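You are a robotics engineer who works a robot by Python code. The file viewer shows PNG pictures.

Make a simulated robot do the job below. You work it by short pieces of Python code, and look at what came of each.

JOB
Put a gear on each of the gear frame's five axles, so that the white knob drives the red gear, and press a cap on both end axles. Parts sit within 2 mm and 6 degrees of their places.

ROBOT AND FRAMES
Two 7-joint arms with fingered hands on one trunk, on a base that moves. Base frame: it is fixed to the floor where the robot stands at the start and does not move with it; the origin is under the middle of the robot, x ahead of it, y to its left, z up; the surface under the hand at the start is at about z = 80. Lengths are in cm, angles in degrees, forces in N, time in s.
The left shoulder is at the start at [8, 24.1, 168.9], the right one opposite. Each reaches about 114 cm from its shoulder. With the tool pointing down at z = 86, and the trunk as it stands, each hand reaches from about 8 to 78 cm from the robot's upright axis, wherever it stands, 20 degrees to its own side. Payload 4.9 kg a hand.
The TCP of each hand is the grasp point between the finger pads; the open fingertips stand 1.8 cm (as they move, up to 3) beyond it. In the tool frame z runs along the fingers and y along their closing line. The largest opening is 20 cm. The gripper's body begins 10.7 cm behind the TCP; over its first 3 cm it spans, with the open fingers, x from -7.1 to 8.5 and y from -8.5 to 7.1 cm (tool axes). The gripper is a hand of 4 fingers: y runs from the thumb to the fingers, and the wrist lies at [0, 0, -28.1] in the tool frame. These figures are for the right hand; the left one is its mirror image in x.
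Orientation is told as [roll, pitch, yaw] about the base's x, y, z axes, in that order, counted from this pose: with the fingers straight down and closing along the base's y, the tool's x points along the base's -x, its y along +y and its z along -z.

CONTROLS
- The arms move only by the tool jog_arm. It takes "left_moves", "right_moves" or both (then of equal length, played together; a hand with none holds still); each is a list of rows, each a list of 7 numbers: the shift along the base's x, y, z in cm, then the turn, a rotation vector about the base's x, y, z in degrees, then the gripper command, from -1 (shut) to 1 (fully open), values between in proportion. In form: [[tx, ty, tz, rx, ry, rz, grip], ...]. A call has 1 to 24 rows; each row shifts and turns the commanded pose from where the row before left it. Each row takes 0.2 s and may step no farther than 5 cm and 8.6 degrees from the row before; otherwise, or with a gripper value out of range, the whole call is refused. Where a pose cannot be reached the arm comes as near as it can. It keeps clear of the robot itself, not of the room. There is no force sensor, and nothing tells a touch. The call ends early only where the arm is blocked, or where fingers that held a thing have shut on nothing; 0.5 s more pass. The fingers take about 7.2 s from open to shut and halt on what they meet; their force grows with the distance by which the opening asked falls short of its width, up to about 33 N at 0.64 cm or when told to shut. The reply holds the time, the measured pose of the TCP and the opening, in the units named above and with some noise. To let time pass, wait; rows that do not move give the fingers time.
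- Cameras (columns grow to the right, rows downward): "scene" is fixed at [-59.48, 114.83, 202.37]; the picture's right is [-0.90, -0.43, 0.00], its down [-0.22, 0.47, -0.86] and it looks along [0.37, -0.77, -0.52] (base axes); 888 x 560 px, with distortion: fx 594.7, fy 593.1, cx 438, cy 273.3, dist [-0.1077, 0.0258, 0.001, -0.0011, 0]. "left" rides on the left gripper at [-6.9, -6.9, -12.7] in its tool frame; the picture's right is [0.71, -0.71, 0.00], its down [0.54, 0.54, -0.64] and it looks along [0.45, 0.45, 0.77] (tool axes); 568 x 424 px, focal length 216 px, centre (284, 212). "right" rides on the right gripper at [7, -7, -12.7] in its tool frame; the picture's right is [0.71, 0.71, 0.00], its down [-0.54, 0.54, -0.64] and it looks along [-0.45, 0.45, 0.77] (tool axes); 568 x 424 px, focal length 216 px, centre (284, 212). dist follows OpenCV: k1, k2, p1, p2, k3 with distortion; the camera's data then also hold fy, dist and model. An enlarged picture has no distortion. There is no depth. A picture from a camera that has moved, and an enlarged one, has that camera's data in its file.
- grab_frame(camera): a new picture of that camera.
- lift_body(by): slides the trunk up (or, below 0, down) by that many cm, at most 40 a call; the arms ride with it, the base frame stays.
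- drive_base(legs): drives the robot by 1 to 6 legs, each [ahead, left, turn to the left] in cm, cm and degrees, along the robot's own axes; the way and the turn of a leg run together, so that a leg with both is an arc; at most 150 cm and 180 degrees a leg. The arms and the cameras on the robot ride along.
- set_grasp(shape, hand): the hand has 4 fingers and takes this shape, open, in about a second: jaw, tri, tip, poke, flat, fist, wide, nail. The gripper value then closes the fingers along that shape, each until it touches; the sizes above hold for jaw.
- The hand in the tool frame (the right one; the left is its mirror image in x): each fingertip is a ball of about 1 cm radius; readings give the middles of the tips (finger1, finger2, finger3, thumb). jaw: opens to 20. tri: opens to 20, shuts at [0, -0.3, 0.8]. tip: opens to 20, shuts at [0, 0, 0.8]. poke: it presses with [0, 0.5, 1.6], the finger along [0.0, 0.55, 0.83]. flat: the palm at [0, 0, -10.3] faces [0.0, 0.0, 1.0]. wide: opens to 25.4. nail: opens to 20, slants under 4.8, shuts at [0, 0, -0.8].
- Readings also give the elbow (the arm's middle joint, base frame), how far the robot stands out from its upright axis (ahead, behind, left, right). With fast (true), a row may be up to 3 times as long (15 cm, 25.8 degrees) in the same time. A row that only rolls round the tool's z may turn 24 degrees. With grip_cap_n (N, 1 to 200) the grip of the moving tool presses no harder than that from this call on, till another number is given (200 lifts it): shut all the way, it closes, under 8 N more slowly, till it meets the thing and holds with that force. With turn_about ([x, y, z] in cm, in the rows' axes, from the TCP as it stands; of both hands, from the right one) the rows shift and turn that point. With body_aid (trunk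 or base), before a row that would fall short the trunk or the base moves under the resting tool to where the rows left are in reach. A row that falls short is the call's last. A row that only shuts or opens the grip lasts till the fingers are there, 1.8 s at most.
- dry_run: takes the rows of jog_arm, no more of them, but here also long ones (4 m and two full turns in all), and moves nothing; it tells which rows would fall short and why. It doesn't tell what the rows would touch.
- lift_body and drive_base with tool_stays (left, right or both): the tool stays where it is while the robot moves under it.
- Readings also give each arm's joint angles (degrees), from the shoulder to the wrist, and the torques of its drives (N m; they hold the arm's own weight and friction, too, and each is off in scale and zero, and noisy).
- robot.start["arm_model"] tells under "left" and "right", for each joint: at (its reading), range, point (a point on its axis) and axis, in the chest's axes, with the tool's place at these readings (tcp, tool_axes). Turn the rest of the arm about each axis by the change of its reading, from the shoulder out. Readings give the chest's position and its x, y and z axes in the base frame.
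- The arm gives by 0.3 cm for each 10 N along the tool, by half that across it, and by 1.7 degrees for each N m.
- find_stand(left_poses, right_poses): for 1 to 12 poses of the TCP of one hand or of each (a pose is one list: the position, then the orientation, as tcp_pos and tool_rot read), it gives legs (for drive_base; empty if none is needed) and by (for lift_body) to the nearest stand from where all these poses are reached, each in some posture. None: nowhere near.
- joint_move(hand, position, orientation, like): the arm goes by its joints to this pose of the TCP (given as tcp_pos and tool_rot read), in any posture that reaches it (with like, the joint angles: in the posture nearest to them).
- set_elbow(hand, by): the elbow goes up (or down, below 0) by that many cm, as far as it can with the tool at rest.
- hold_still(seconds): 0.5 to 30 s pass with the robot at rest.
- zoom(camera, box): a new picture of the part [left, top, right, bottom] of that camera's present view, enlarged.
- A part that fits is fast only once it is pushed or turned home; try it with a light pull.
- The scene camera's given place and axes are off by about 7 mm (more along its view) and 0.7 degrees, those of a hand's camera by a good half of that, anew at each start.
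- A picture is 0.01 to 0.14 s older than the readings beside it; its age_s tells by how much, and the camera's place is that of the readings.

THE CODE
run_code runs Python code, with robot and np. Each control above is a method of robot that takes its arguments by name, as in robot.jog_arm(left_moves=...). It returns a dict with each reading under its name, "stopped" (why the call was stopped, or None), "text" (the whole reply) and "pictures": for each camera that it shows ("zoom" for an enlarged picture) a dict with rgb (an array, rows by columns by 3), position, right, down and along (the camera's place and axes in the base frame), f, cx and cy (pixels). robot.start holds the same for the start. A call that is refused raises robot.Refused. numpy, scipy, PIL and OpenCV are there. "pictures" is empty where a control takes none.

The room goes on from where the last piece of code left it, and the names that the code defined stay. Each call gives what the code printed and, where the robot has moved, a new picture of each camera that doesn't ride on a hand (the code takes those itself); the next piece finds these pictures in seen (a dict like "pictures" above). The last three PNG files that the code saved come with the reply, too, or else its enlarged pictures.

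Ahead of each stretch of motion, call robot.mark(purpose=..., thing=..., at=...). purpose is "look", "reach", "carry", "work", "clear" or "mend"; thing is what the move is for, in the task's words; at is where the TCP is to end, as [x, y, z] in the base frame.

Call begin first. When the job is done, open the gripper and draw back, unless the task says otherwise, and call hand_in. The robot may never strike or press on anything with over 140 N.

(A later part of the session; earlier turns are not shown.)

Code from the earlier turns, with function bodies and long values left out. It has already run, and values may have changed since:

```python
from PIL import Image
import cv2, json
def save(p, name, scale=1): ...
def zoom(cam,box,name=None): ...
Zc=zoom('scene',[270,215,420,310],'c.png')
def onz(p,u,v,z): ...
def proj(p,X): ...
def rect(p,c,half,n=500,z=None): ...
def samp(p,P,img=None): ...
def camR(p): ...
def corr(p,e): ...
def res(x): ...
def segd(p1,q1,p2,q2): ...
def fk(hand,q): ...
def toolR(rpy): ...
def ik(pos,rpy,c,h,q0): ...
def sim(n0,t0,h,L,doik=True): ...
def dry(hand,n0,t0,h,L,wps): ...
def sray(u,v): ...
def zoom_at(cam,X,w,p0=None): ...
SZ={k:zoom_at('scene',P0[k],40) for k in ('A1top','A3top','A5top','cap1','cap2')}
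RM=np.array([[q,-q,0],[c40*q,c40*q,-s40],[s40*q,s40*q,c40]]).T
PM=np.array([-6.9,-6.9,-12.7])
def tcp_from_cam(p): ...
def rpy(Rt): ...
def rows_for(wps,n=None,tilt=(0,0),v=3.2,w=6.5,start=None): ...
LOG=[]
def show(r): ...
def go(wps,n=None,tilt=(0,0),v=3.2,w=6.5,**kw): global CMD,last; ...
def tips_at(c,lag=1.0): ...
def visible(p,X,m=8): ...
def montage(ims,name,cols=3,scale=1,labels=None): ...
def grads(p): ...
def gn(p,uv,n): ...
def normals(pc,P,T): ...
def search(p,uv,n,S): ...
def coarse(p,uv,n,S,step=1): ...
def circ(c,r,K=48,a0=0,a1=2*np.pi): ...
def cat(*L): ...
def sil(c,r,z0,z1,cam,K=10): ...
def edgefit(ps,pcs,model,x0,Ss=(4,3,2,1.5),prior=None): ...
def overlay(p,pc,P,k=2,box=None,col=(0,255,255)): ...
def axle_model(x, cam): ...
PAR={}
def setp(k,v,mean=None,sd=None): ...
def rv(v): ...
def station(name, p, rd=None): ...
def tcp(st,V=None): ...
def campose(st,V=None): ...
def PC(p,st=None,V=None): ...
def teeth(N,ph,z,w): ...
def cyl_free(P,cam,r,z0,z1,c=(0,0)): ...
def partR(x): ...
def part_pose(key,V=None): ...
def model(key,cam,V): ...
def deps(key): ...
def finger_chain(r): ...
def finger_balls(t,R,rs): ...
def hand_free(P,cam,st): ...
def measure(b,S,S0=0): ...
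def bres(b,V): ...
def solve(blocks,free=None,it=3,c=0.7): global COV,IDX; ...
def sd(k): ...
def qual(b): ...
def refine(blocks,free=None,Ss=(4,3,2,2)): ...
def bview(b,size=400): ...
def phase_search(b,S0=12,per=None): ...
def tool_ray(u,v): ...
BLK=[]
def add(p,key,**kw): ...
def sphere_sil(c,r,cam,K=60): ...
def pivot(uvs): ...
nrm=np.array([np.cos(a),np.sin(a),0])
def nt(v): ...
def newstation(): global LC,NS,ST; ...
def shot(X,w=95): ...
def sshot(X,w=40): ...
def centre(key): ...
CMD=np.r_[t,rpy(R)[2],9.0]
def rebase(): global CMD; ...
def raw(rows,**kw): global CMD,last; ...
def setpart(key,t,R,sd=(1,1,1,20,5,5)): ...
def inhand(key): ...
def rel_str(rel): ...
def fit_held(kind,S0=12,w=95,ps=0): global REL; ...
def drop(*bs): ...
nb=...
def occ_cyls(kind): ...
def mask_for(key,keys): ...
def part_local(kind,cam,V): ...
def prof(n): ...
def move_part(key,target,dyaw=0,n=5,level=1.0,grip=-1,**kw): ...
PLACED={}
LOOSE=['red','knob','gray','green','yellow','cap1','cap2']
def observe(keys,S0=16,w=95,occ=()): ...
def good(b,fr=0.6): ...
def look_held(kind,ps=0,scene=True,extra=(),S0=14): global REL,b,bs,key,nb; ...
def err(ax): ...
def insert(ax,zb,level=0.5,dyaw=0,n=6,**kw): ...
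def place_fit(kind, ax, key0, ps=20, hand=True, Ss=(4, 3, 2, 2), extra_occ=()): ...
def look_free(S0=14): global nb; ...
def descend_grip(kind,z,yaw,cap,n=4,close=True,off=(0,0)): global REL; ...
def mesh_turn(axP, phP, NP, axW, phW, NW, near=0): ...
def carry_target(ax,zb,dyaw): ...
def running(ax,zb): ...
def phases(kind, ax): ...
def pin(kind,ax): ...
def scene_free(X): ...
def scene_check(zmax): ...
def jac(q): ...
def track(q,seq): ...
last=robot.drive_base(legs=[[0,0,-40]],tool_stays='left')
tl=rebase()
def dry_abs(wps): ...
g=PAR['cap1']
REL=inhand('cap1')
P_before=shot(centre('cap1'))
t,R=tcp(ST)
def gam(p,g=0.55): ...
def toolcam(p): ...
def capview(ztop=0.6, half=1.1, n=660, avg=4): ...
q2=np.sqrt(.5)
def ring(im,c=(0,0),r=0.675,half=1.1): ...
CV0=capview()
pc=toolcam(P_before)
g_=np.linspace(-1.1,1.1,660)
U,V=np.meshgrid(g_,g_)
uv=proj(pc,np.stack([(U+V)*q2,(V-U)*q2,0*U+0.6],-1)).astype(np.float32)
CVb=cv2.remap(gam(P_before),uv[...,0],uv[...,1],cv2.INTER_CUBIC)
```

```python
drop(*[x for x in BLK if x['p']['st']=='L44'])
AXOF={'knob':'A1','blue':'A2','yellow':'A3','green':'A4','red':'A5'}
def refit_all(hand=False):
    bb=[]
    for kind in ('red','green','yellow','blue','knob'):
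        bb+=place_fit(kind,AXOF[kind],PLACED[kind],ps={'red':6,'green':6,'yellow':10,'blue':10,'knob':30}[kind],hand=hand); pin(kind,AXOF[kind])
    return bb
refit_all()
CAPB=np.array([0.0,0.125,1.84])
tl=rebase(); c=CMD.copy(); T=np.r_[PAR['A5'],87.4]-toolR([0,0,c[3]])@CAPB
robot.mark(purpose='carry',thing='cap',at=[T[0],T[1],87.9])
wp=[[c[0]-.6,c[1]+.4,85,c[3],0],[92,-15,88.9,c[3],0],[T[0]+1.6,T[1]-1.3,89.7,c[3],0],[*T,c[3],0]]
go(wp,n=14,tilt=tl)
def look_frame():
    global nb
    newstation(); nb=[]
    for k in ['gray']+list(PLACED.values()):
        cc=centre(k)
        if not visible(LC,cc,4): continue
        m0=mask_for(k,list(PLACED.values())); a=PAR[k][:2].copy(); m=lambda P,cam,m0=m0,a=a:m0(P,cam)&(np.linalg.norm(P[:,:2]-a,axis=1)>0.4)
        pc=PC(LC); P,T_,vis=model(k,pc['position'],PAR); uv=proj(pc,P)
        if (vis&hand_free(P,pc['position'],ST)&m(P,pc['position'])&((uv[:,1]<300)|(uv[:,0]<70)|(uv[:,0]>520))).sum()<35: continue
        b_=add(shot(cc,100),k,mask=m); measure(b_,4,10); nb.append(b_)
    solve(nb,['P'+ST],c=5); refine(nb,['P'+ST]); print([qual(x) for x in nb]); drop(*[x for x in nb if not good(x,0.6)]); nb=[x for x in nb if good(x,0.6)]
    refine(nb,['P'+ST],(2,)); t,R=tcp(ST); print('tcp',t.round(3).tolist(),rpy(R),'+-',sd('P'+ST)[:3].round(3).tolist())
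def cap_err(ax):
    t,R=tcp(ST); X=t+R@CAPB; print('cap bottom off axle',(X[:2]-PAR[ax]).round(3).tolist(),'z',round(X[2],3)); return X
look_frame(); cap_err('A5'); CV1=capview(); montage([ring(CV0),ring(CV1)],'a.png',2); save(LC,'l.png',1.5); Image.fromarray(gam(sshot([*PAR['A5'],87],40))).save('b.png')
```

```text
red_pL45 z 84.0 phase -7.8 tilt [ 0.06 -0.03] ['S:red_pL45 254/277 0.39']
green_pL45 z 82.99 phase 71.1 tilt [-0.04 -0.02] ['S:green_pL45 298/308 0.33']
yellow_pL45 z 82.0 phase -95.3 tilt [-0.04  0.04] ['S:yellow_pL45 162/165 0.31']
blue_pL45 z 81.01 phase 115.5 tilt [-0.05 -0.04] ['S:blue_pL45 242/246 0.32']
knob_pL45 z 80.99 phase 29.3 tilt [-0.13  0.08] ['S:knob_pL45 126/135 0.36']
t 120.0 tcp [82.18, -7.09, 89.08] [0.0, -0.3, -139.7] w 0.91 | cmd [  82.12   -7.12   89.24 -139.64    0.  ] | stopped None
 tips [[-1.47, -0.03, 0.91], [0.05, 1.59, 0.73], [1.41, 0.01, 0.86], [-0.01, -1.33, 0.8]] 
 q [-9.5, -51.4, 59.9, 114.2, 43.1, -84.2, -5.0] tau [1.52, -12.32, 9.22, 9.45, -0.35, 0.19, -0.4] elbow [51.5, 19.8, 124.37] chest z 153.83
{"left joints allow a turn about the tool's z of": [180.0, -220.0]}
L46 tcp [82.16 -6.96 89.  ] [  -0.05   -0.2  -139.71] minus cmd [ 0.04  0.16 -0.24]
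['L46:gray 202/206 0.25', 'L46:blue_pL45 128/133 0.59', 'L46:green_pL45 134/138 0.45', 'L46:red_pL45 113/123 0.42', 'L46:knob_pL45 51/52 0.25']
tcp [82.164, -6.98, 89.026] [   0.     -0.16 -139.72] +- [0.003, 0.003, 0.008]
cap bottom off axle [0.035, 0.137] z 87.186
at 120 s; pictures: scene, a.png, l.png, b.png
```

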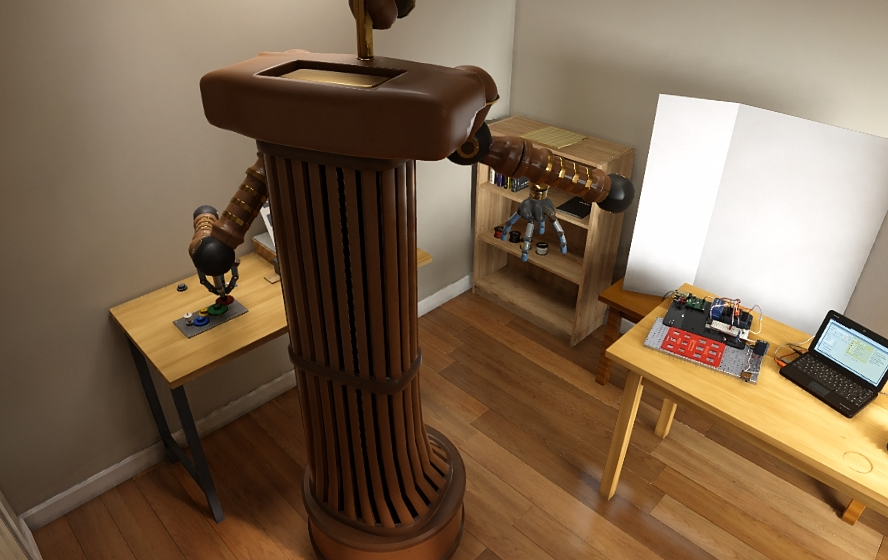

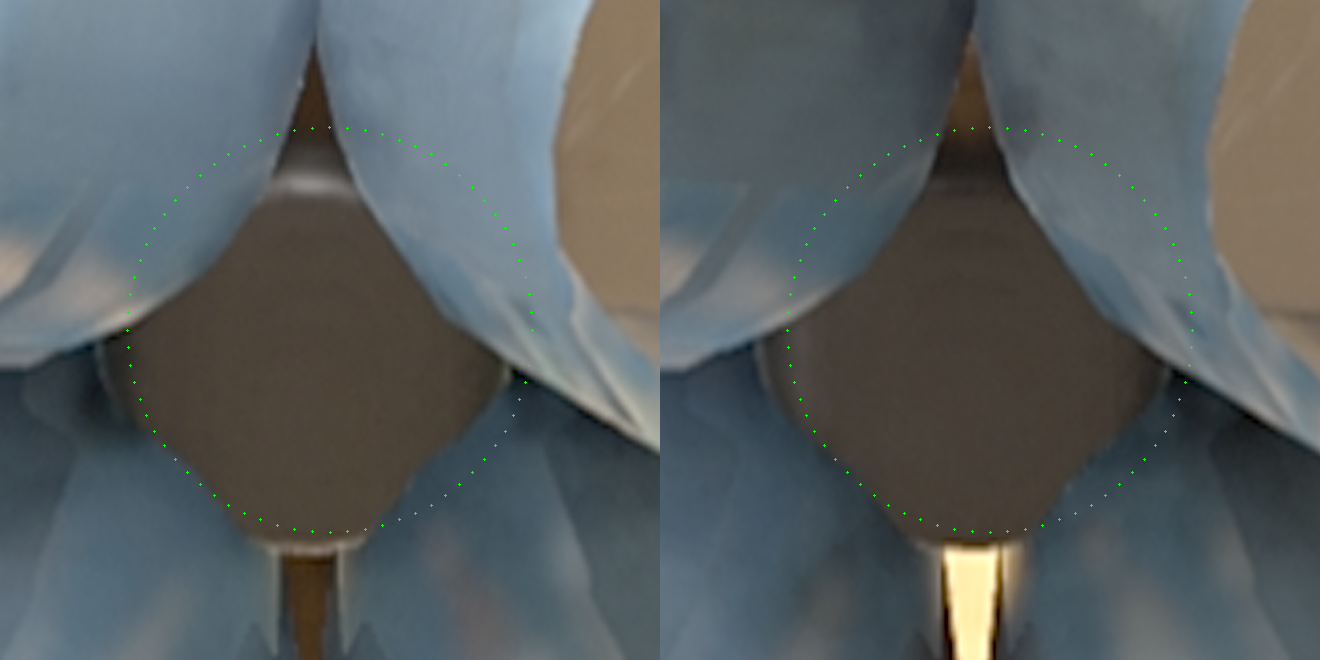

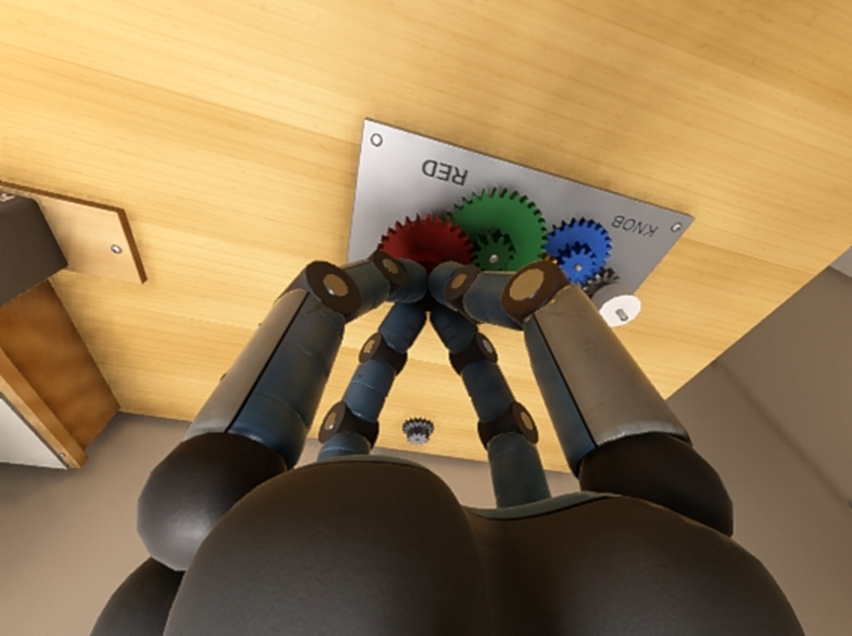

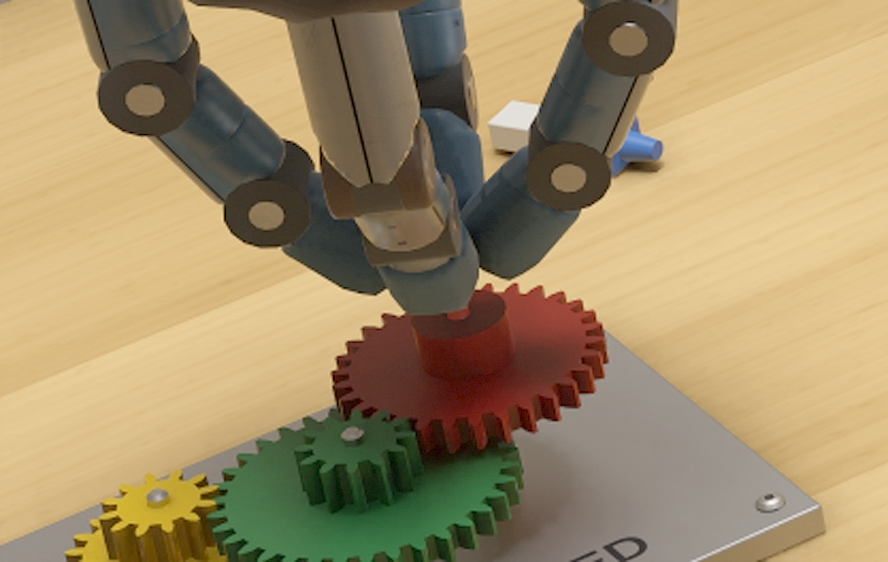

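```python
def cap_move(ax,z,n=3,gain=1.0,**kw):
    X=cap_err(ax); d=np.r_[(PAR[ax]-X[:2])*gain,z-X[2]]; sx=np.r_[0.6,0.4,np.zeros(n-2)]; sz=np.r_[0.4,np.ones(n-1)]; sz/=sz.sum()
    return raw([[d[0]*a,d[1]*a,d[2]*s,0,0,0,-1] for a,s in zip(sx,sz)],**kw)
cap_move('A5',86.87); look_frame(); X=cap_err('A5')
if np.linalg.norm(X[:2]-PAR['A5'])<0.06:
    robot.mark(purpose='work',thing='cap',at=[CMD[0],CMD[1],87.8])
    cap_move('A5',86.4,n=4); look_frame(); X=cap_err('A5')
CV2=capview(); montage([ring(CV1),ring(CV2)],'a.png',2); Image.fromarray(gam(sshot([*PAR['A5'],87],40))).save('b.png')
```

```text
cap bottom off axle [0.035, 0.137] z 87.186
t 120.9 tcp [82.22, -7.17, 88.8] [0.0, -0.3, -139.7] w 1.01 | cmd [  82.09   -7.26   88.92 -139.64    0.  ] | stopped None
 tips [[-1.51, -0.04, 0.67], [0.05, 1.59, 0.73], [1.41, 0.01, 0.86], [-0.01, -1.33, 0.8]] 
 q [-9.5, -51.2, 59.7, 114.0, 42.8, -83.9, -4.9] tau [1.92, -11.54, 8.13, 8.0, -0.3, 0.3, -0.25] elbow [51.22, 19.83, 124.27] chest z 153.83
{"left joints allow a turn about the tool's z of": [180.0, -220.0]}
L47 tcp [82.12 -7.13 88.77] [  -0.02   -0.26 -139.73] minus cmd [ 0.03  0.13 -0.15]
['L47:gray 201/205 0.26', 'L47:blue_pL45 127/134 0.59', 'L47:green_pL45 120/124 0.51', 'L47:red_pL45 106/117 0.42', 'L47:knob_pL45 56/57 0.29']
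tcp [82.133, -7.115, 88.745] [   0.01   -0.19 -139.73] +- [0.004, 0.003, 0.008]
cap bottom off axle [0.004, 0.002] z 86.905
cap bottom off axle [0.004, 0.002] z 86.905
t 122.0 tcp [82.18, -7.15, 88.31] [0.0, -0.3, -139.7] w 1.02 | cmd [  82.08   -7.26   88.42 -139.64    0.  ] | stopped None
 tips [[-1.51, -0.04, 0.67], [0.05, 1.59, 0.73], [1.41, 0.01, 0.86], [-0.01, -1.33, 0.8]] 
 q [-9.5, -51.0, 59.4, 113.4, 42.5, -83.5, -5.1] tau [2.17, -12.03, 7.28, 9.08, -0.34, 0.4, -0.18] elbow [51.36, 19.82, 123.94] chest z 153.82
{"left joints allow a turn about the tool's z of": [180.0, -220.0]}
L48 tcp [82.13 -7.08 88.26] [  -0.01   -0.24 -139.7 ] minus cmd [ 0.04  0.18 -0.16]
['L48:gray 202/205 0.26', 'L48:blue_pL45 125/133 0.57', 'L48:green_pL45 109/112 0.50', 'L48:red_pL45 99/107 0.41', 'L48:knob_pL45 59/60 0.28']
tcp [82.125, -7.125, 88.293] [   0.01   -0.19 -139.73] +- [0.004, 0.003, 0.008]
cap bottom off axle [-0.004, -0.009] z 86.453
at 122 s; pictures: scene, a.png, b.png
```

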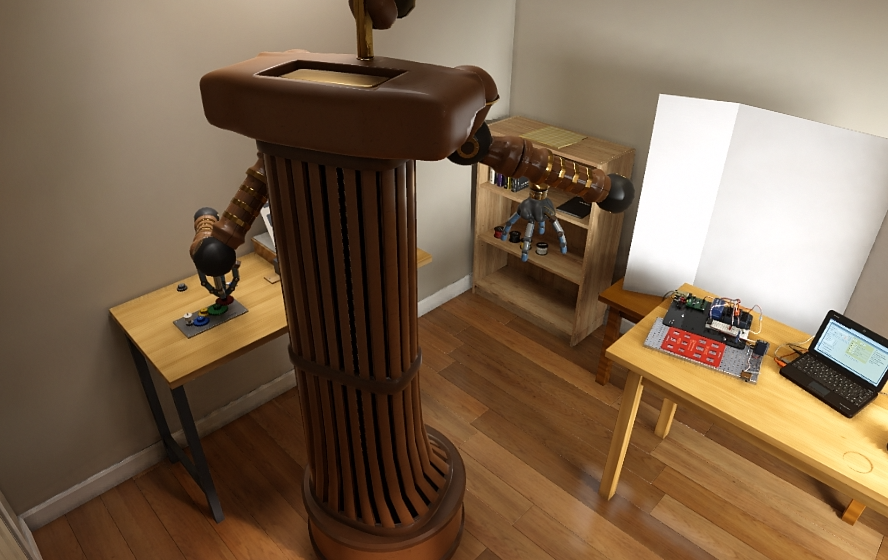

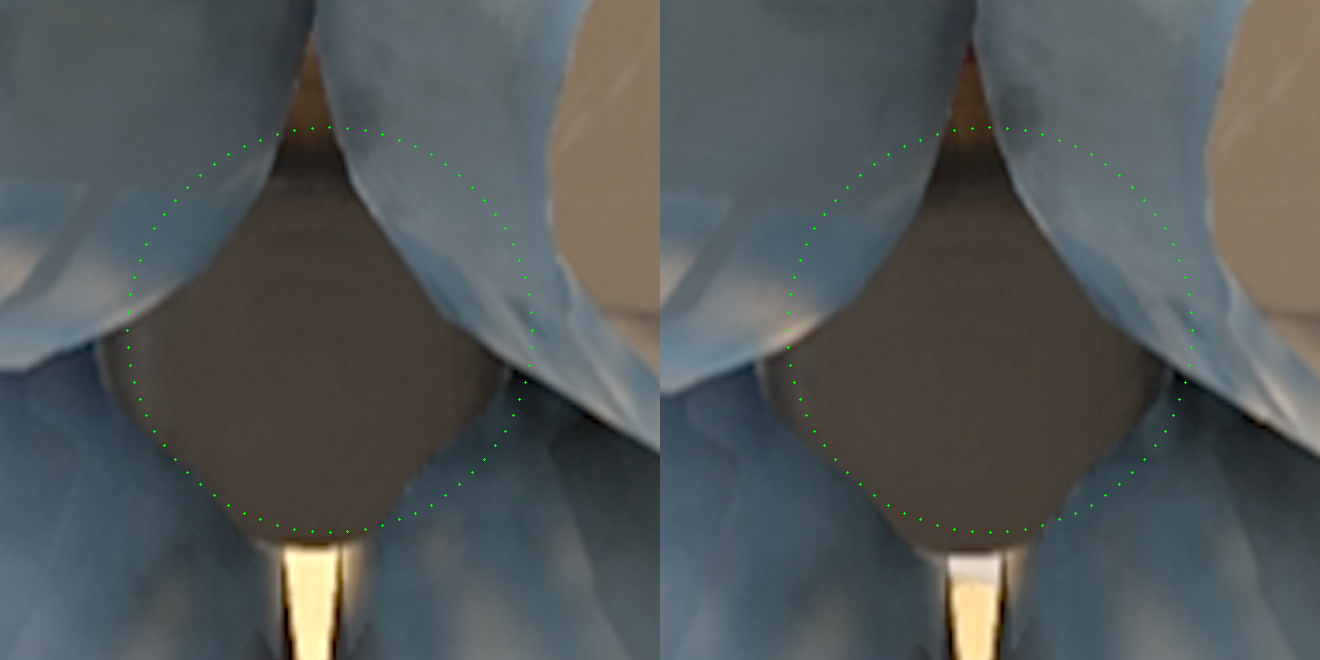

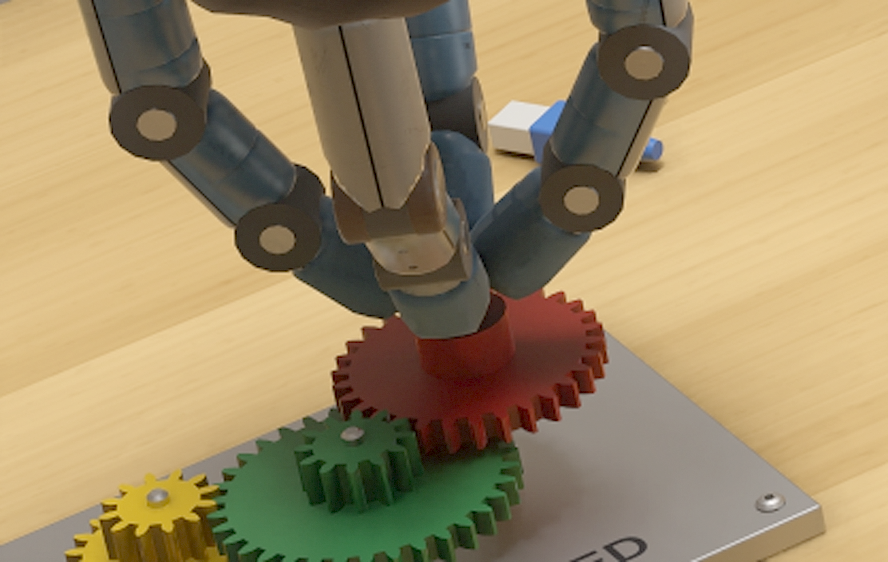

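```python
def tau_force():
    return np.array(last['left_joint torques'])
robot.mark(purpose='work',thing='cap',at=[CMD[0],CMD[1],87.8])
raw([[0,0,-0.1,0,0,0,-1]]*5,grip_cap_n=10); look_frame(); X=cap_err('A5')
CV3=capview(); montage([ring(CV2),ring(CV3)],'a.png',2); Image.fromarray(gam(sshot([*PAR['A5'],87],40))).save('b.png')
```

```text
t 123.3 tcp [82.08, -7.26, 87.97] [0.0, -0.2, -139.7] w 1.07 | cmd [  82.08   -7.26   87.92 -139.64    0.  ] | stopped None
 tips [[-1.41, 0.03, 0.7], [-0.01, 1.52, 0.66], [1.41, 0.01, 0.86], [-0.09, -1.32, 0.84]] 
 q [-9.4, -50.8, 59.1, 113.0, 42.2, -83.1, -5.2] tau [1.26, -11.42, 5.38, 7.26, -0.01, 0.01, -0.27] elbow [51.06, 19.58, 123.87] chest z 153.84
{"left joints allow a turn about the tool's z of": [180.0, -220.0]}
L49 tcp [82.05 -7.21 87.94] [   0.02   -0.15 -139.78] minus cmd [-0.04  0.05  0.02]
['L49:gray 203/205 0.26', 'L49:blue_pL45 125/134 0.56', 'L49:green_pL45 93/99 0.54', 'L49:red_pL45 90/98 0.43', 'L49:knob_pL45 58/60 0.30']
tcp [82.106, -7.145, 87.89] [   0.03   -0.14 -139.74] +- [0.004, 0.002, 0.008]
cap bottom off axle [-0.022, -0.028] z 86.05
at 123 s; pictures: scene, a.png, b.png
```

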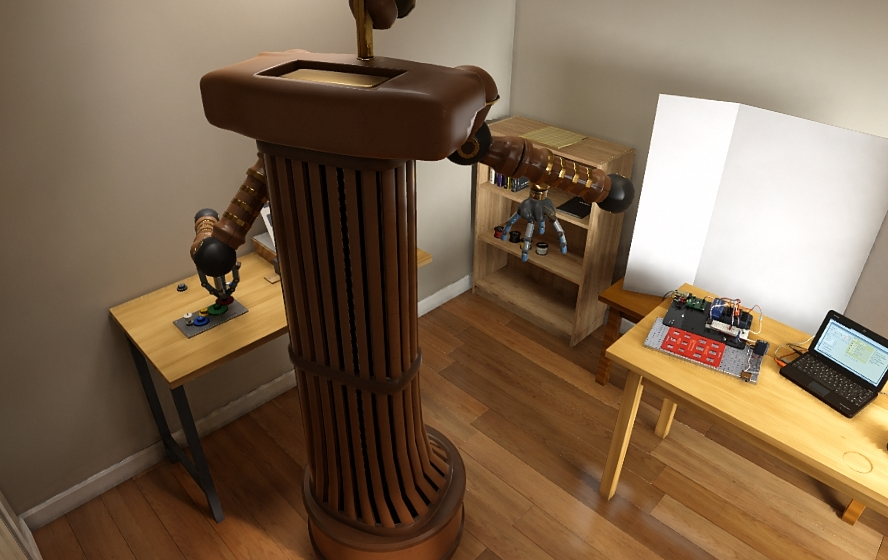

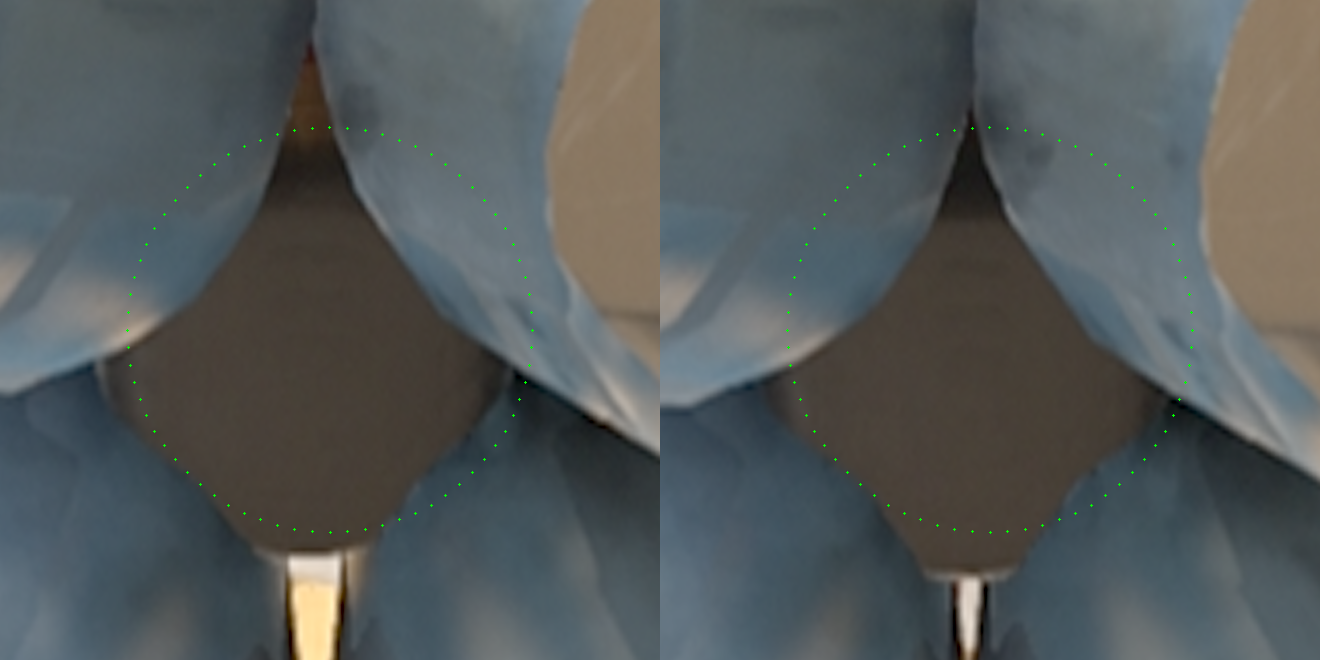

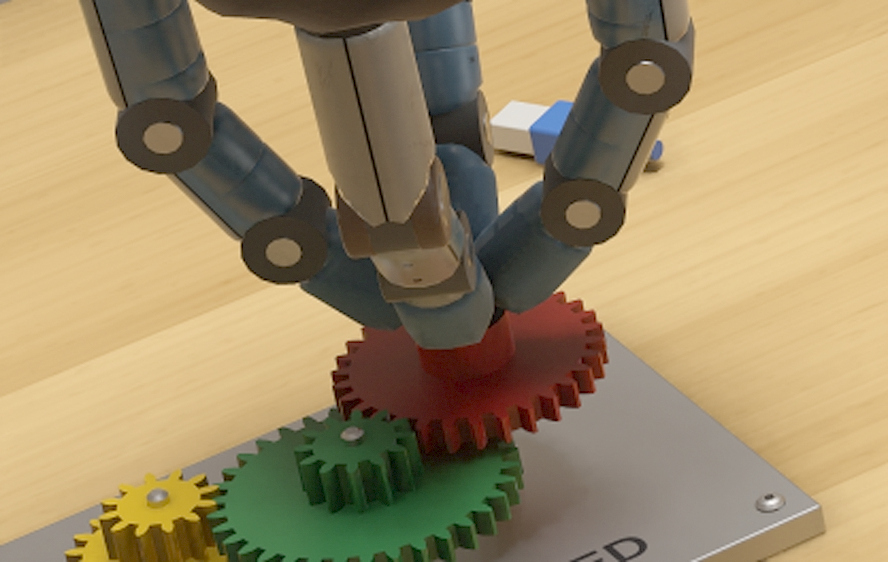

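```python
def cap_z(ax,vrim,ref=555):
    # cap's bottom height, from where its far rim shows, with the cap on the pin
    t,R=tcp(ST); a=R.T@(np.r_[PAR[ax],t[2]-0.6]-t); dv=(vrim-ref)/300-((a[0]+a[1])-(CAPB[0]+CAPB[1]))*q2
    return t[2]-CAPB[2]+dv*13.96/11.2
def fz(tau0):
    q=np.array(last['left_joint angles'],float); J=jac(q)[3][:3]*0.01*180/np.pi; d=np.array(last['left_joint torques'])-tau0
    return -np.linalg.lstsq(J.T,d,rcond=None)[0]
TAU0=np.mean([l[1]['left_joint torques'] for l in LOG[-4:-2]],0); print('before',cap_z('A5',583),fz(TAU0))
raw([[0,0,-0.11,0,0,0,-1]]*5,grip_cap_n=14); look_frame(); X=cap_err('A5'); print('force on hand',fz(TAU0))
CV4=capview(); montage([ring(CV3),ring(CV4)],'a.png',2); Image.fromarray(gam(sshot([*PAR['A5'],87],40))).save('b.png')
print([(v,round(cap_z('A5',v),2)) for v in (570,590,610,630,650)])
```

```text
before 86.1443377853009 [-0.18  2.59  5.82]
t 124.5 tcp [82.16, -7.17, 87.79] [0.1, -0.2, -139.8] w 1.09 | cmd [  82.08   -7.26   87.37 -139.64    0.  ] | stopped None
 tips [[-1.41, 0.03, 0.7], [-0.03, 1.44, 0.73], [1.43, -0.01, 0.73], [-0.03, -1.3, 0.75]] 
 q [-9.6, -50.6, 59.1, 112.6, 42.1, -82.8, -5.4] tau [0.63, -10.49, 4.12, 5.38, -0.25, 0.54, -0.2] elbow [51.25, 19.26, 123.69] chest z 153.89
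{"left joints allow a turn about the tool's z of": [180.0, -220.0]}
L50 tcp [82.1  -7.12 87.73] [   0.12   -0.15 -139.77] minus cmd [0.02 0.14 0.36]
['L50:gray 202/205 0.25', 'L50:blue_pL45 128/136 0.55', 'L50:green_pL45 89/93 0.52', 'L50:red_pL45 87/91 0.43', 'L50:knob_pL45 60/61 0.28']
tcp [82.096, -7.125, 87.686] [   0.12   -0.08 -139.75] +- [0.003, 0.002, 0.008]
cap bottom off axle [-0.028, -0.01] z 85.846
force on hand [-1.    0.56 12.94]
[(570, np.float64(85.87)), (590, np.float64(85.96)), (610, np.float64(86.04)), (630, np.float64(86.12)), (650, np.float64(86.21))]
at 124 s; pictures: scene, a.png, b.png
```

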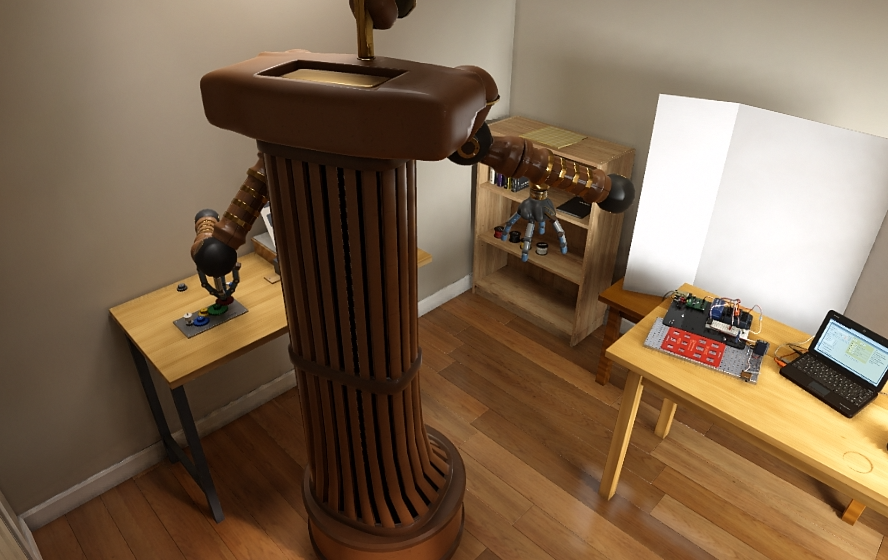

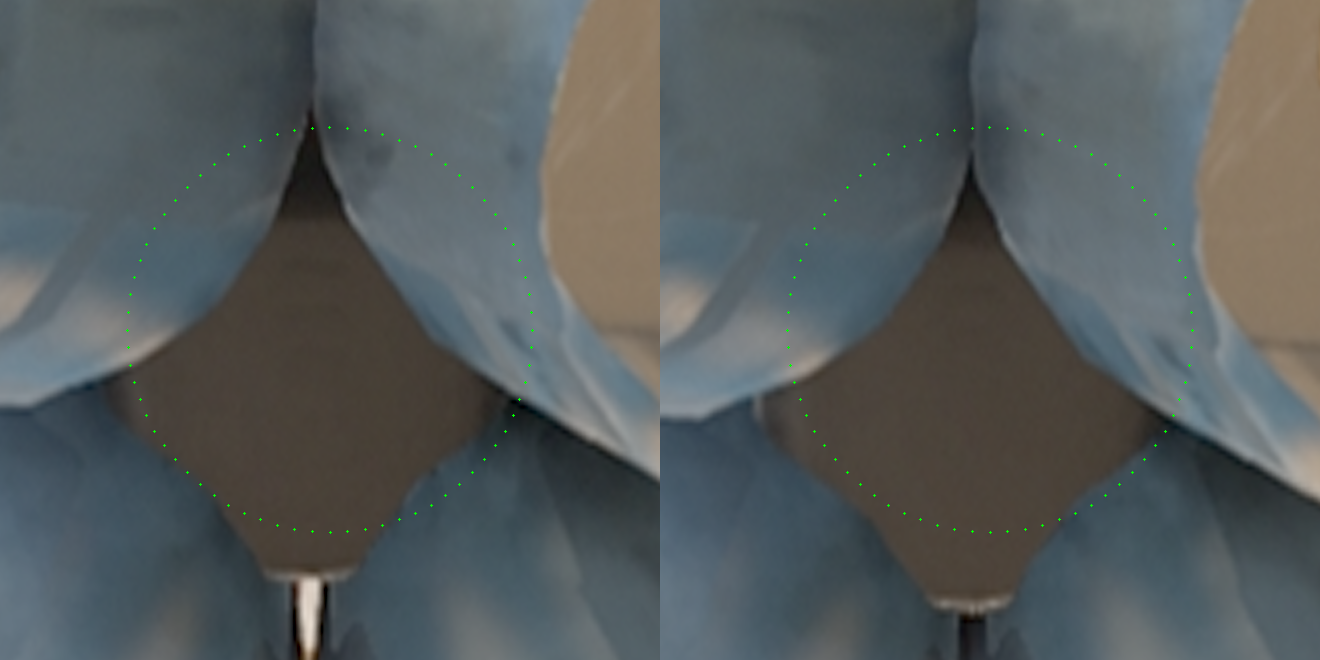

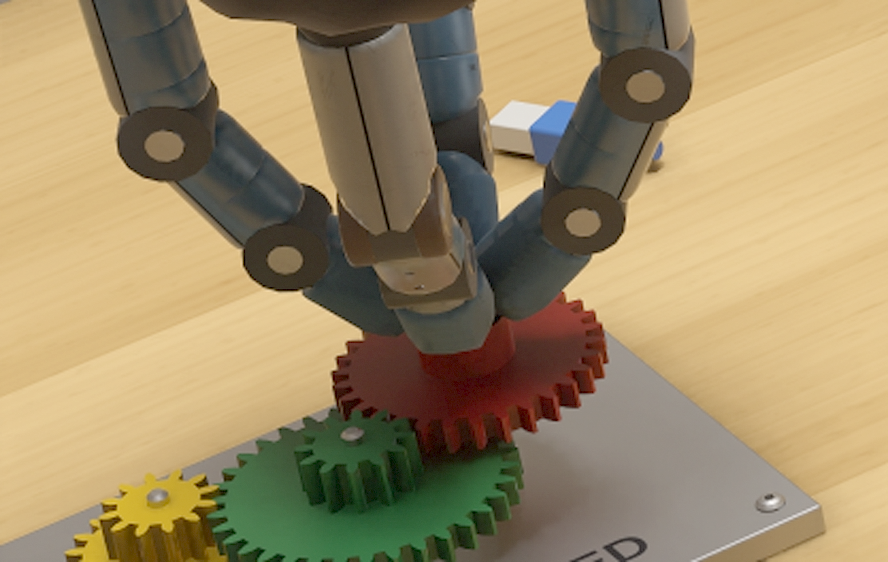

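```python
def capview(ztop=0.6,half=1.1,n=660,avg=4,voff=0.0):
    ps=[zoom('left',[240,165,334,235]) for _ in range(avg)]; p=dict(ps[0]); I=np.mean([q_['rgb']/q_['rgb'].mean() for q_ in ps],0)*60
    pc=toolcam(p); g=np.linspace(-half,half,n); U,V=np.meshgrid(g,g+voff); P=np.stack([(U+V)*q2,(V-U)*q2,np.full_like(U,ztop)],-1); uv=proj(pc,P).astype(np.float32)
    im=cv2.remap(I.astype(np.float32),uv[...,0],uv[...,1],cv2.INTER_CUBIC); return (255*np.clip(im/160,0,1)**0.6).astype(np.uint8)
raw([[0,0,-0.14,0,0,0,-1]]*4,grip_cap_n=18); look_frame(); X=cap_err('A5'); print('force on hand',fz(TAU0))
CV5=capview(voff=1/3); montage([CV4,CV5],'a.png',2); Image.fromarray(gam(sshot([*PAR['A5'],87],40))).save('b.png')
print([(v,round(float(cap_z('A5',v+100)),2)) for v in (490,510,530,550,570)])
```

```text
t 125.4 tcp [82.15, -7.22, 87.62] [0.2, 0.0, -139.8] w 1.1 | cmd [  82.08   -7.26   86.81 -139.64    0.  ] | stopped None
 tips [[-1.35, -0.04, 0.73], [-0.03, 1.44, 0.73], [1.35, 0.03, 0.76], [-0.05, -1.18, 0.74]] 
 q [-9.5, -50.6, 58.9, 112.4, 41.9, -82.6, -5.4] tau [1.09, -9.16, -0.43, 2.0, 0.12, 0.15, -0.25] elbow [51.25, 19.26, 123.69] chest z 153.91
{"left joints allow a turn about the tool's z of": [180.0, -220.0]}
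L51 tcp [82.08 -7.18 87.55] [   0.2     0.02 -139.79] minus cmd [-0.01  0.08  0.74]
['L51:gray 202/205 0.25', 'L51:blue_pL45 131/138 0.61', 'L51:green_pL45 83/86 0.49', 'L51:red_pL45 83/88 0.38', 'L51:knob_pL45 63/65 0.28']
tcp [82.107, -7.121, 87.578] [   0.21   -0.   -139.75] +- [0.003, 0.002, 0.007]
cap bottom off axle [-0.013, -0.005] z 85.738
force on hand [-0.71  3.18 24.21]
[(490, 85.86), (510, 85.95), (530, 86.03), (550, 86.11), (570, 86.2)]
at 125 s; pictures: scene, a.png, b.png
```

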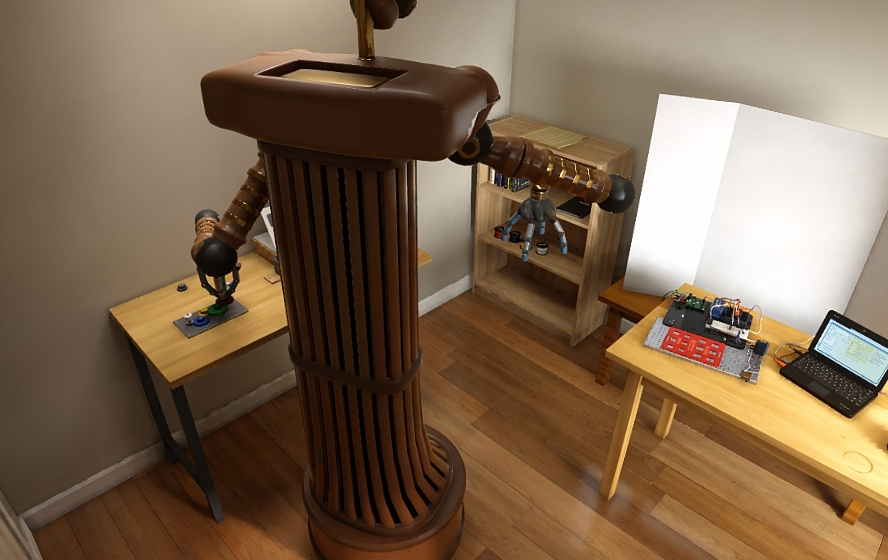

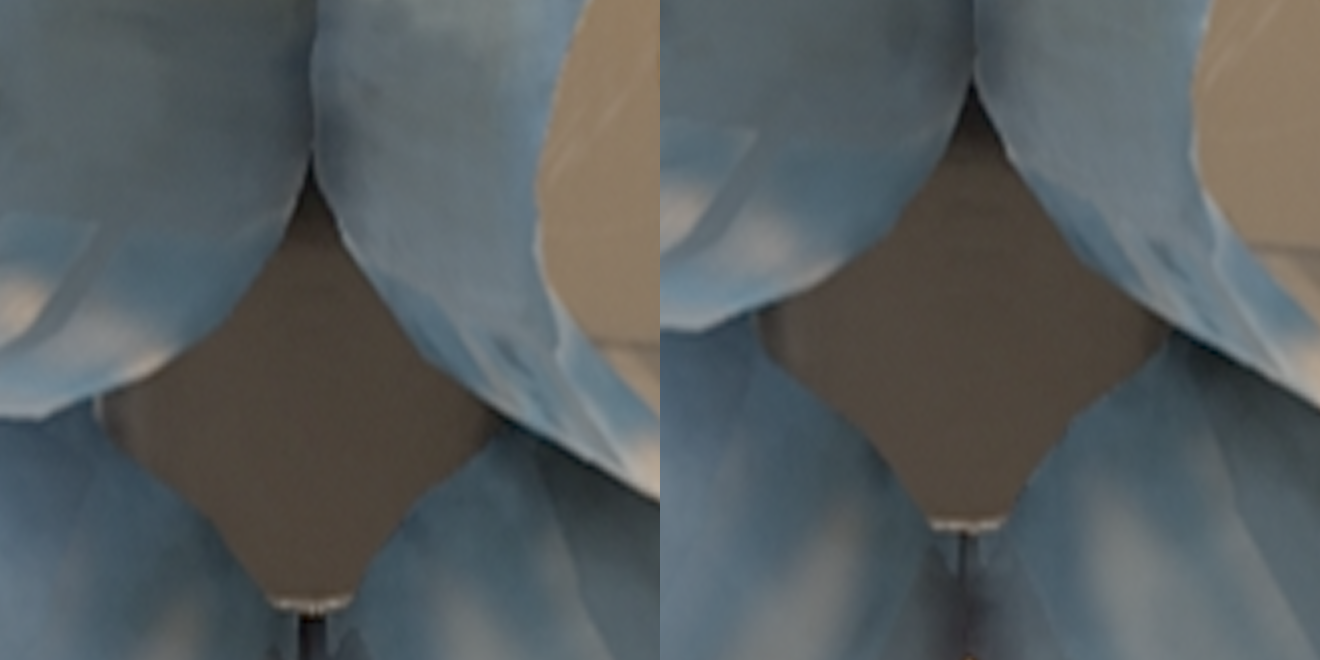

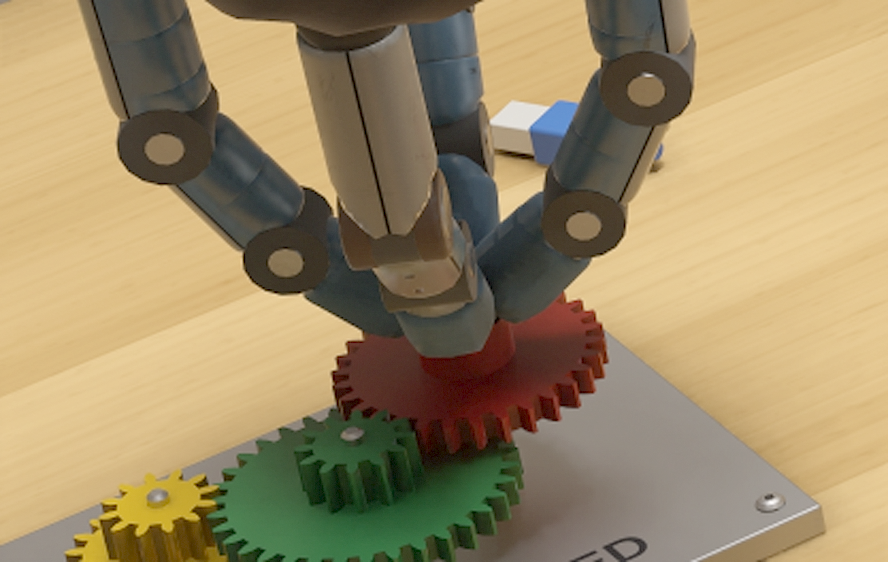

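```python
robot.mark(purpose='work',thing='cap',at=[CMD[0],CMD[1],87.95])
raw([[0,0,dz,0,0,0,-1] for dz in (0.3,0.45,0.3,0.15)],grip_cap_n=10); look_frame(); X=cap_err('A5'); print('force on hand',fz(TAU0))
CV6=capview(voff=1/3); montage([CV5,CV6],'a.png',2)
print([(v,round(float(cap_z('A5',v+100)),2)) for v in (430,450,470,490,510,530)])
```

```text
t 126.5 tcp [82.19, -7.3, 87.92] [0.0, -0.2, -139.8] w 1.08 | cmd [  82.08   -7.26   88.01 -139.64    0.  ] | stopped None
 tips [[-1.36, 0.04, 0.75], [-0.03, 1.44, 0.73], [1.36, -0.02, 0.65], [0.02, -1.34, 0.83]] 
 q [-9.5, -50.7, 59.2, 112.8, 42.3, -83.1, -5.3] tau [1.7, -12.31, 8.04, 8.51, -0.55, 0.46, -0.25] elbow [51.08, 19.6, 124.1] chest z 153.85
{"left joints allow a turn about the tool's z of": [180.0, -220.0]}
L52 tcp [82.16 -7.22 87.83] [   0.04   -0.2  -139.76] minus cmd [ 0.08  0.04 -0.18]
['L52:gray 203/205 0.27', 'L52:blue_pL45 123/133 0.60', 'L52:green_pL45 97/101 0.56', 'L52:red_pL45 89/95 0.43', 'L52:knob_pL45 59/60 0.28']
tcp [82.137, -7.134, 87.786] [  -0.01   -0.19 -139.73] +- [0.004, 0.002, 0.008]
cap bottom off axle [0.007, -0.017] z 85.946
force on hand [0.29 0.24 0.92]
[(430, 85.86), (450, 85.94), (470, 86.02), (490, 86.11), (510, 86.19), (530, 86.27)]
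at 127 s; pictures: scene, a.png
```

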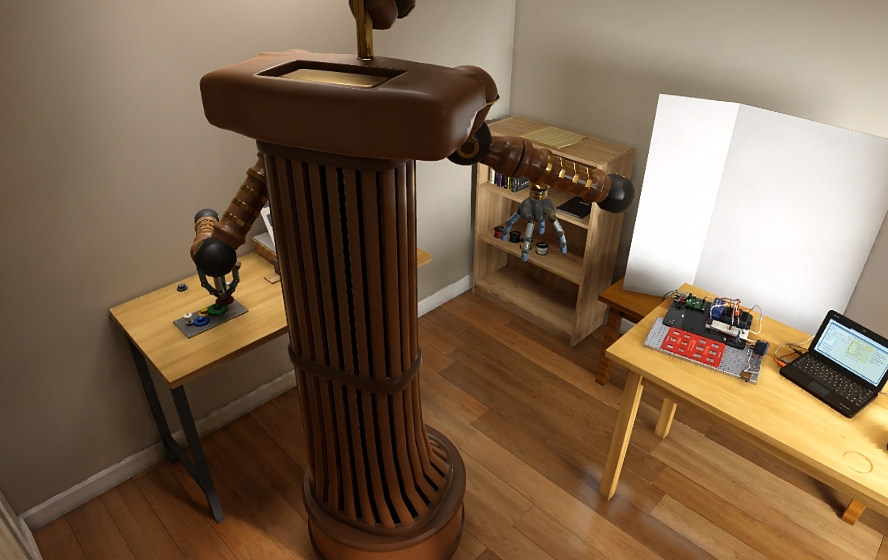

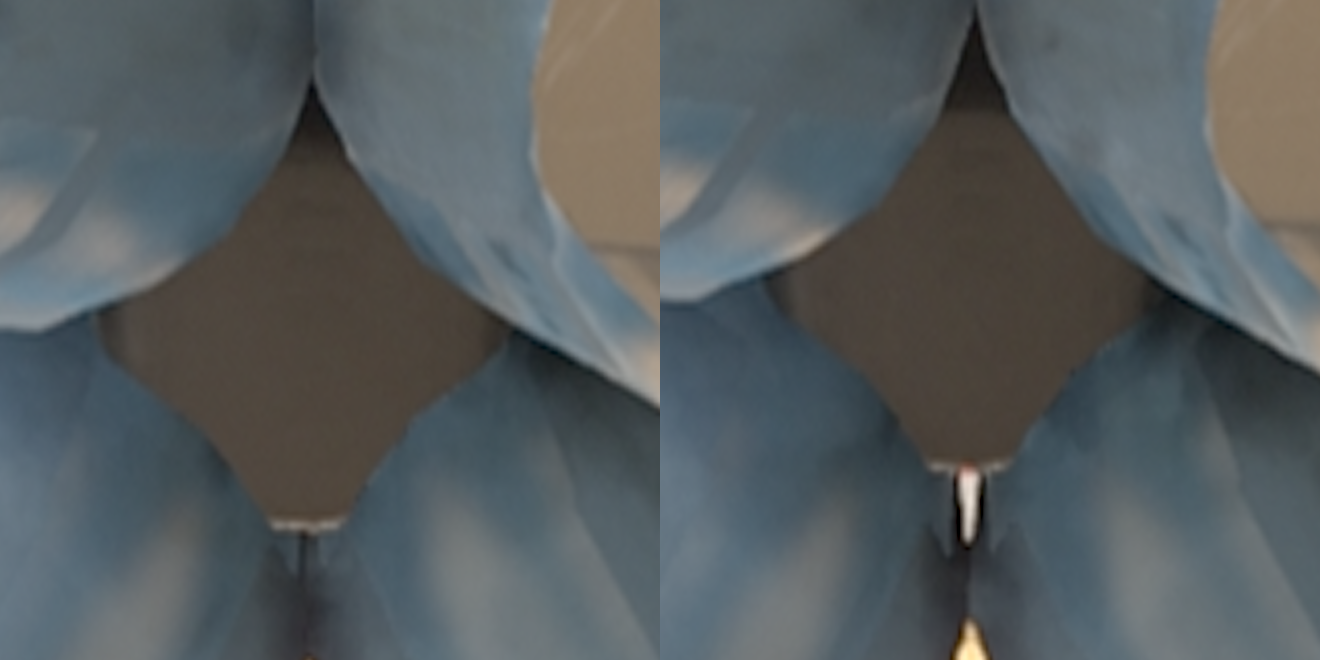

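```python
raw([[0,0,0.15,0,0,0,-1]]*2); look_frame(); X=cap_err('A5'); print('force on hand',fz(TAU0))
CV7=capview(voff=1/3); montage([CV6,CV7],'a.png',2)
print([(v,round(float(cap_z('A5',v+100)),2)) for v in (410,430,450,470,490)])
```

```text
t 127.1 tcp [82.2, -7.3, 87.87] [-0.1, -0.2, -139.8] w 1.07 | cmd [  82.08   -7.26   88.31 -139.64    0.  ] | stopped None
 tips [[-1.4, -0.12, 0.71], [-0.08, 1.39, 0.78], [1.39, 0.0, 0.78], [0.02, -1.34, 0.83]] 
 q [-9.4, -50.8, 59.1, 113.0, 42.2, -83.2, -5.2] tau [2.05, -12.98, 9.45, 11.82, -0.21, 0.33, -0.23] elbow [51.08, 19.6, 124.1] chest z 153.82
{"left joints allow a turn about the tool's z of": [180.0, -220.0]}
L53 tcp [82.2  -7.19 87.89] [  -0.06   -0.18 -139.75] minus cmd [ 0.11  0.07 -0.42]
['L53:gray 202/205 0.27', 'L53:blue_pL45 125/134 0.61', 'L53:green_pL45 103/108 0.48', 'L53:red_pL45 91/98 0.40', 'L53:knob_pL45 60/60 0.27']
tcp [82.135, -7.155, 87.85] [  -0.05   -0.17 -139.68] +- [0.003, 0.002, 0.008]
cap bottom off axle [0.005, -0.036] z 86.01
force on hand [ 0.12  2.84 -9.02]
[(410, 85.84), (430, 85.92), (450, 86.0), (470, 86.09), (490, 86.17)]
at 127 s; pictures: scene, a.png
```

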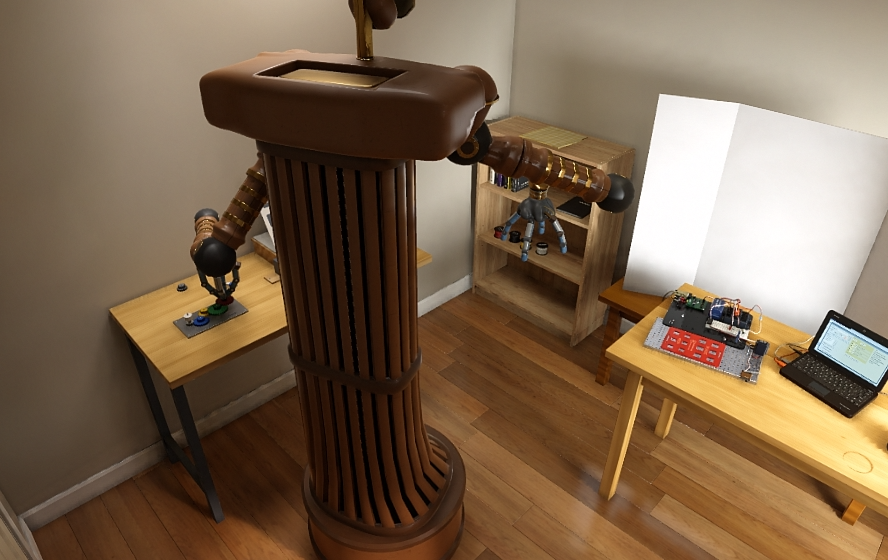

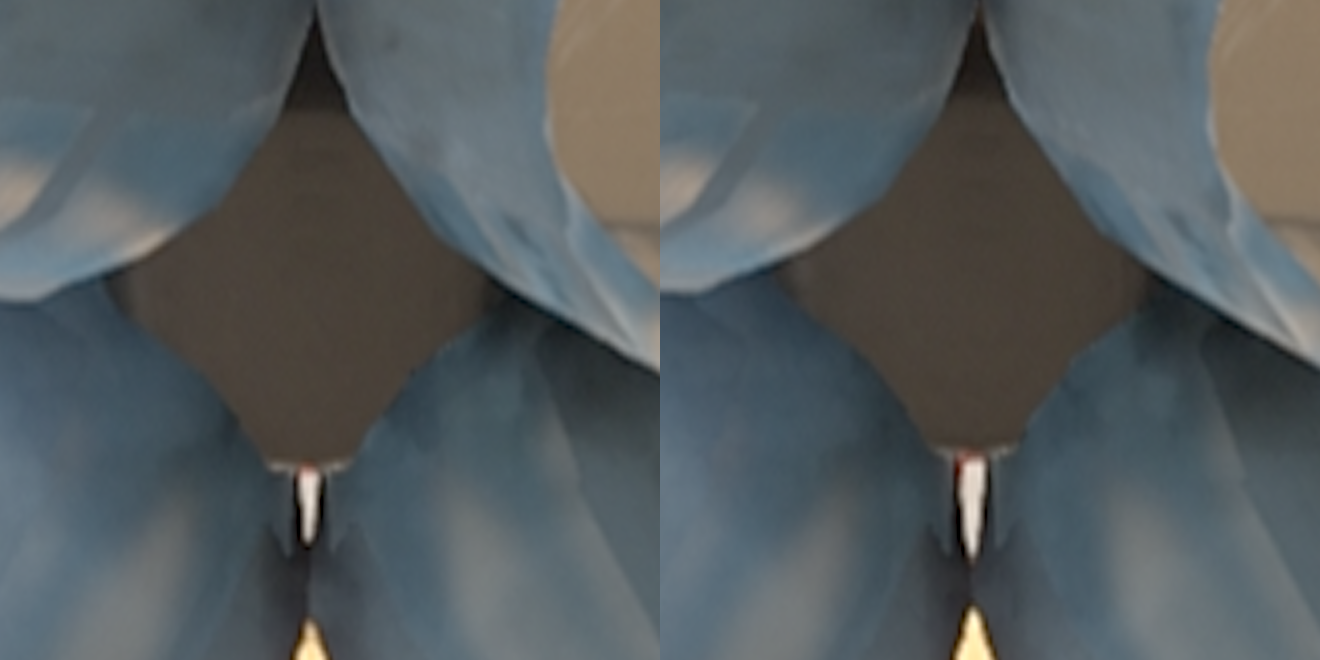

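```python
B=np.r_[PAR['cap2'][:2],0]; print(PAR['cap2'])
pc=PC(SZ['cap2'])
for nm,uv,z in [('box foot',(409,191),80.6),('box foot2',(0,361),80.6),('cable',(380,268),80.15),('cable2',(470,220),80.15),('blue plug',(563,236),80.1),('blue plug2',(595,262),80),('yellow plug',(255,345),80.4),('pan foot',(555,126),80.6)]: print(nm,nt(onz(pc,*uv,z)))
X=onz(pc,409,191,80.6); zz=np.linspace(83,92,91); uv=proj(PC(Zc),np.c_[np.tile(X[:2],(91,1)),zz]); print('box top',zz[np.linalg.norm(uv-[408,150],axis=1).argmin()])
tl=rebase(); c=CMD.copy(); c[4]=2.4; g=PAR['cap2']; pre=B-1.0*nrm
WP2=[[c[0],c[1],89.8,c[3],2.4],[c[0]-1.8,c[1]-3.5,90.4,c[3]-1,2.4],[66,-42,89.5,-153,2.4],[pre[0],pre[1],85,-155.3,2.4]]
rows,Q=rows_for(WP2,n=19,start=c); print(robot.dry_run(left_moves=rows)['text'][:200]); print(np.array([nt(x[:3]) for x in Q]).T)
```

```text
[ 64.09 -54.13   0.     0.     0.    -0.  ]
box foot [ 5.74 -2.9  80.6 ]
box foot2 [ 5.72 10.93 80.6 ]
cable [ 3.38 -0.15 80.15]
cable2 [ 3.85 -3.63 80.15]
blue plug [ 1.38 -5.06 80.1 ]
blue plug2 [-0.29 -4.93 80.  ]
yellow plug [ 1.91  5.11 80.4 ]
pan foot [ 5.95 -8.23 80.6 ]
box top 86.7
every row is in reach
left fingertips at the last pose, as now bent (base frame): [[61.8, -54.4, 84.6], [63.7, -55.2, 84.5], [64.4, -53.3, 84.5], [62.6, -52.7, 84.5]]
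[[ 0.63  0.63  0.54  0.11 -0.23 -0.6  -0.98 -1.35 -1.7  -2.01 -2.26 -2.44 -2.53 -2.53 -2.4  -2.17 -1.86 -1.48 -1.16 -1.  ]
 [50.31 50.31 49.62 45.97 42.87 39.74 36.59 33.42 30.26 27.1  23.96 20.85 17.77 14.73 11.74  8.79  5.87  2.98  0.91 -0.  ]
 [87.85 89.09 90.12 90.4  90.39 90.37 90.33 90.28 90.22 90.14 90.04 89.93 89.8  89.65 89.48 88.9  87.83 86.47 85.44 85.  ]]
at 127 s; pictures: scene
```

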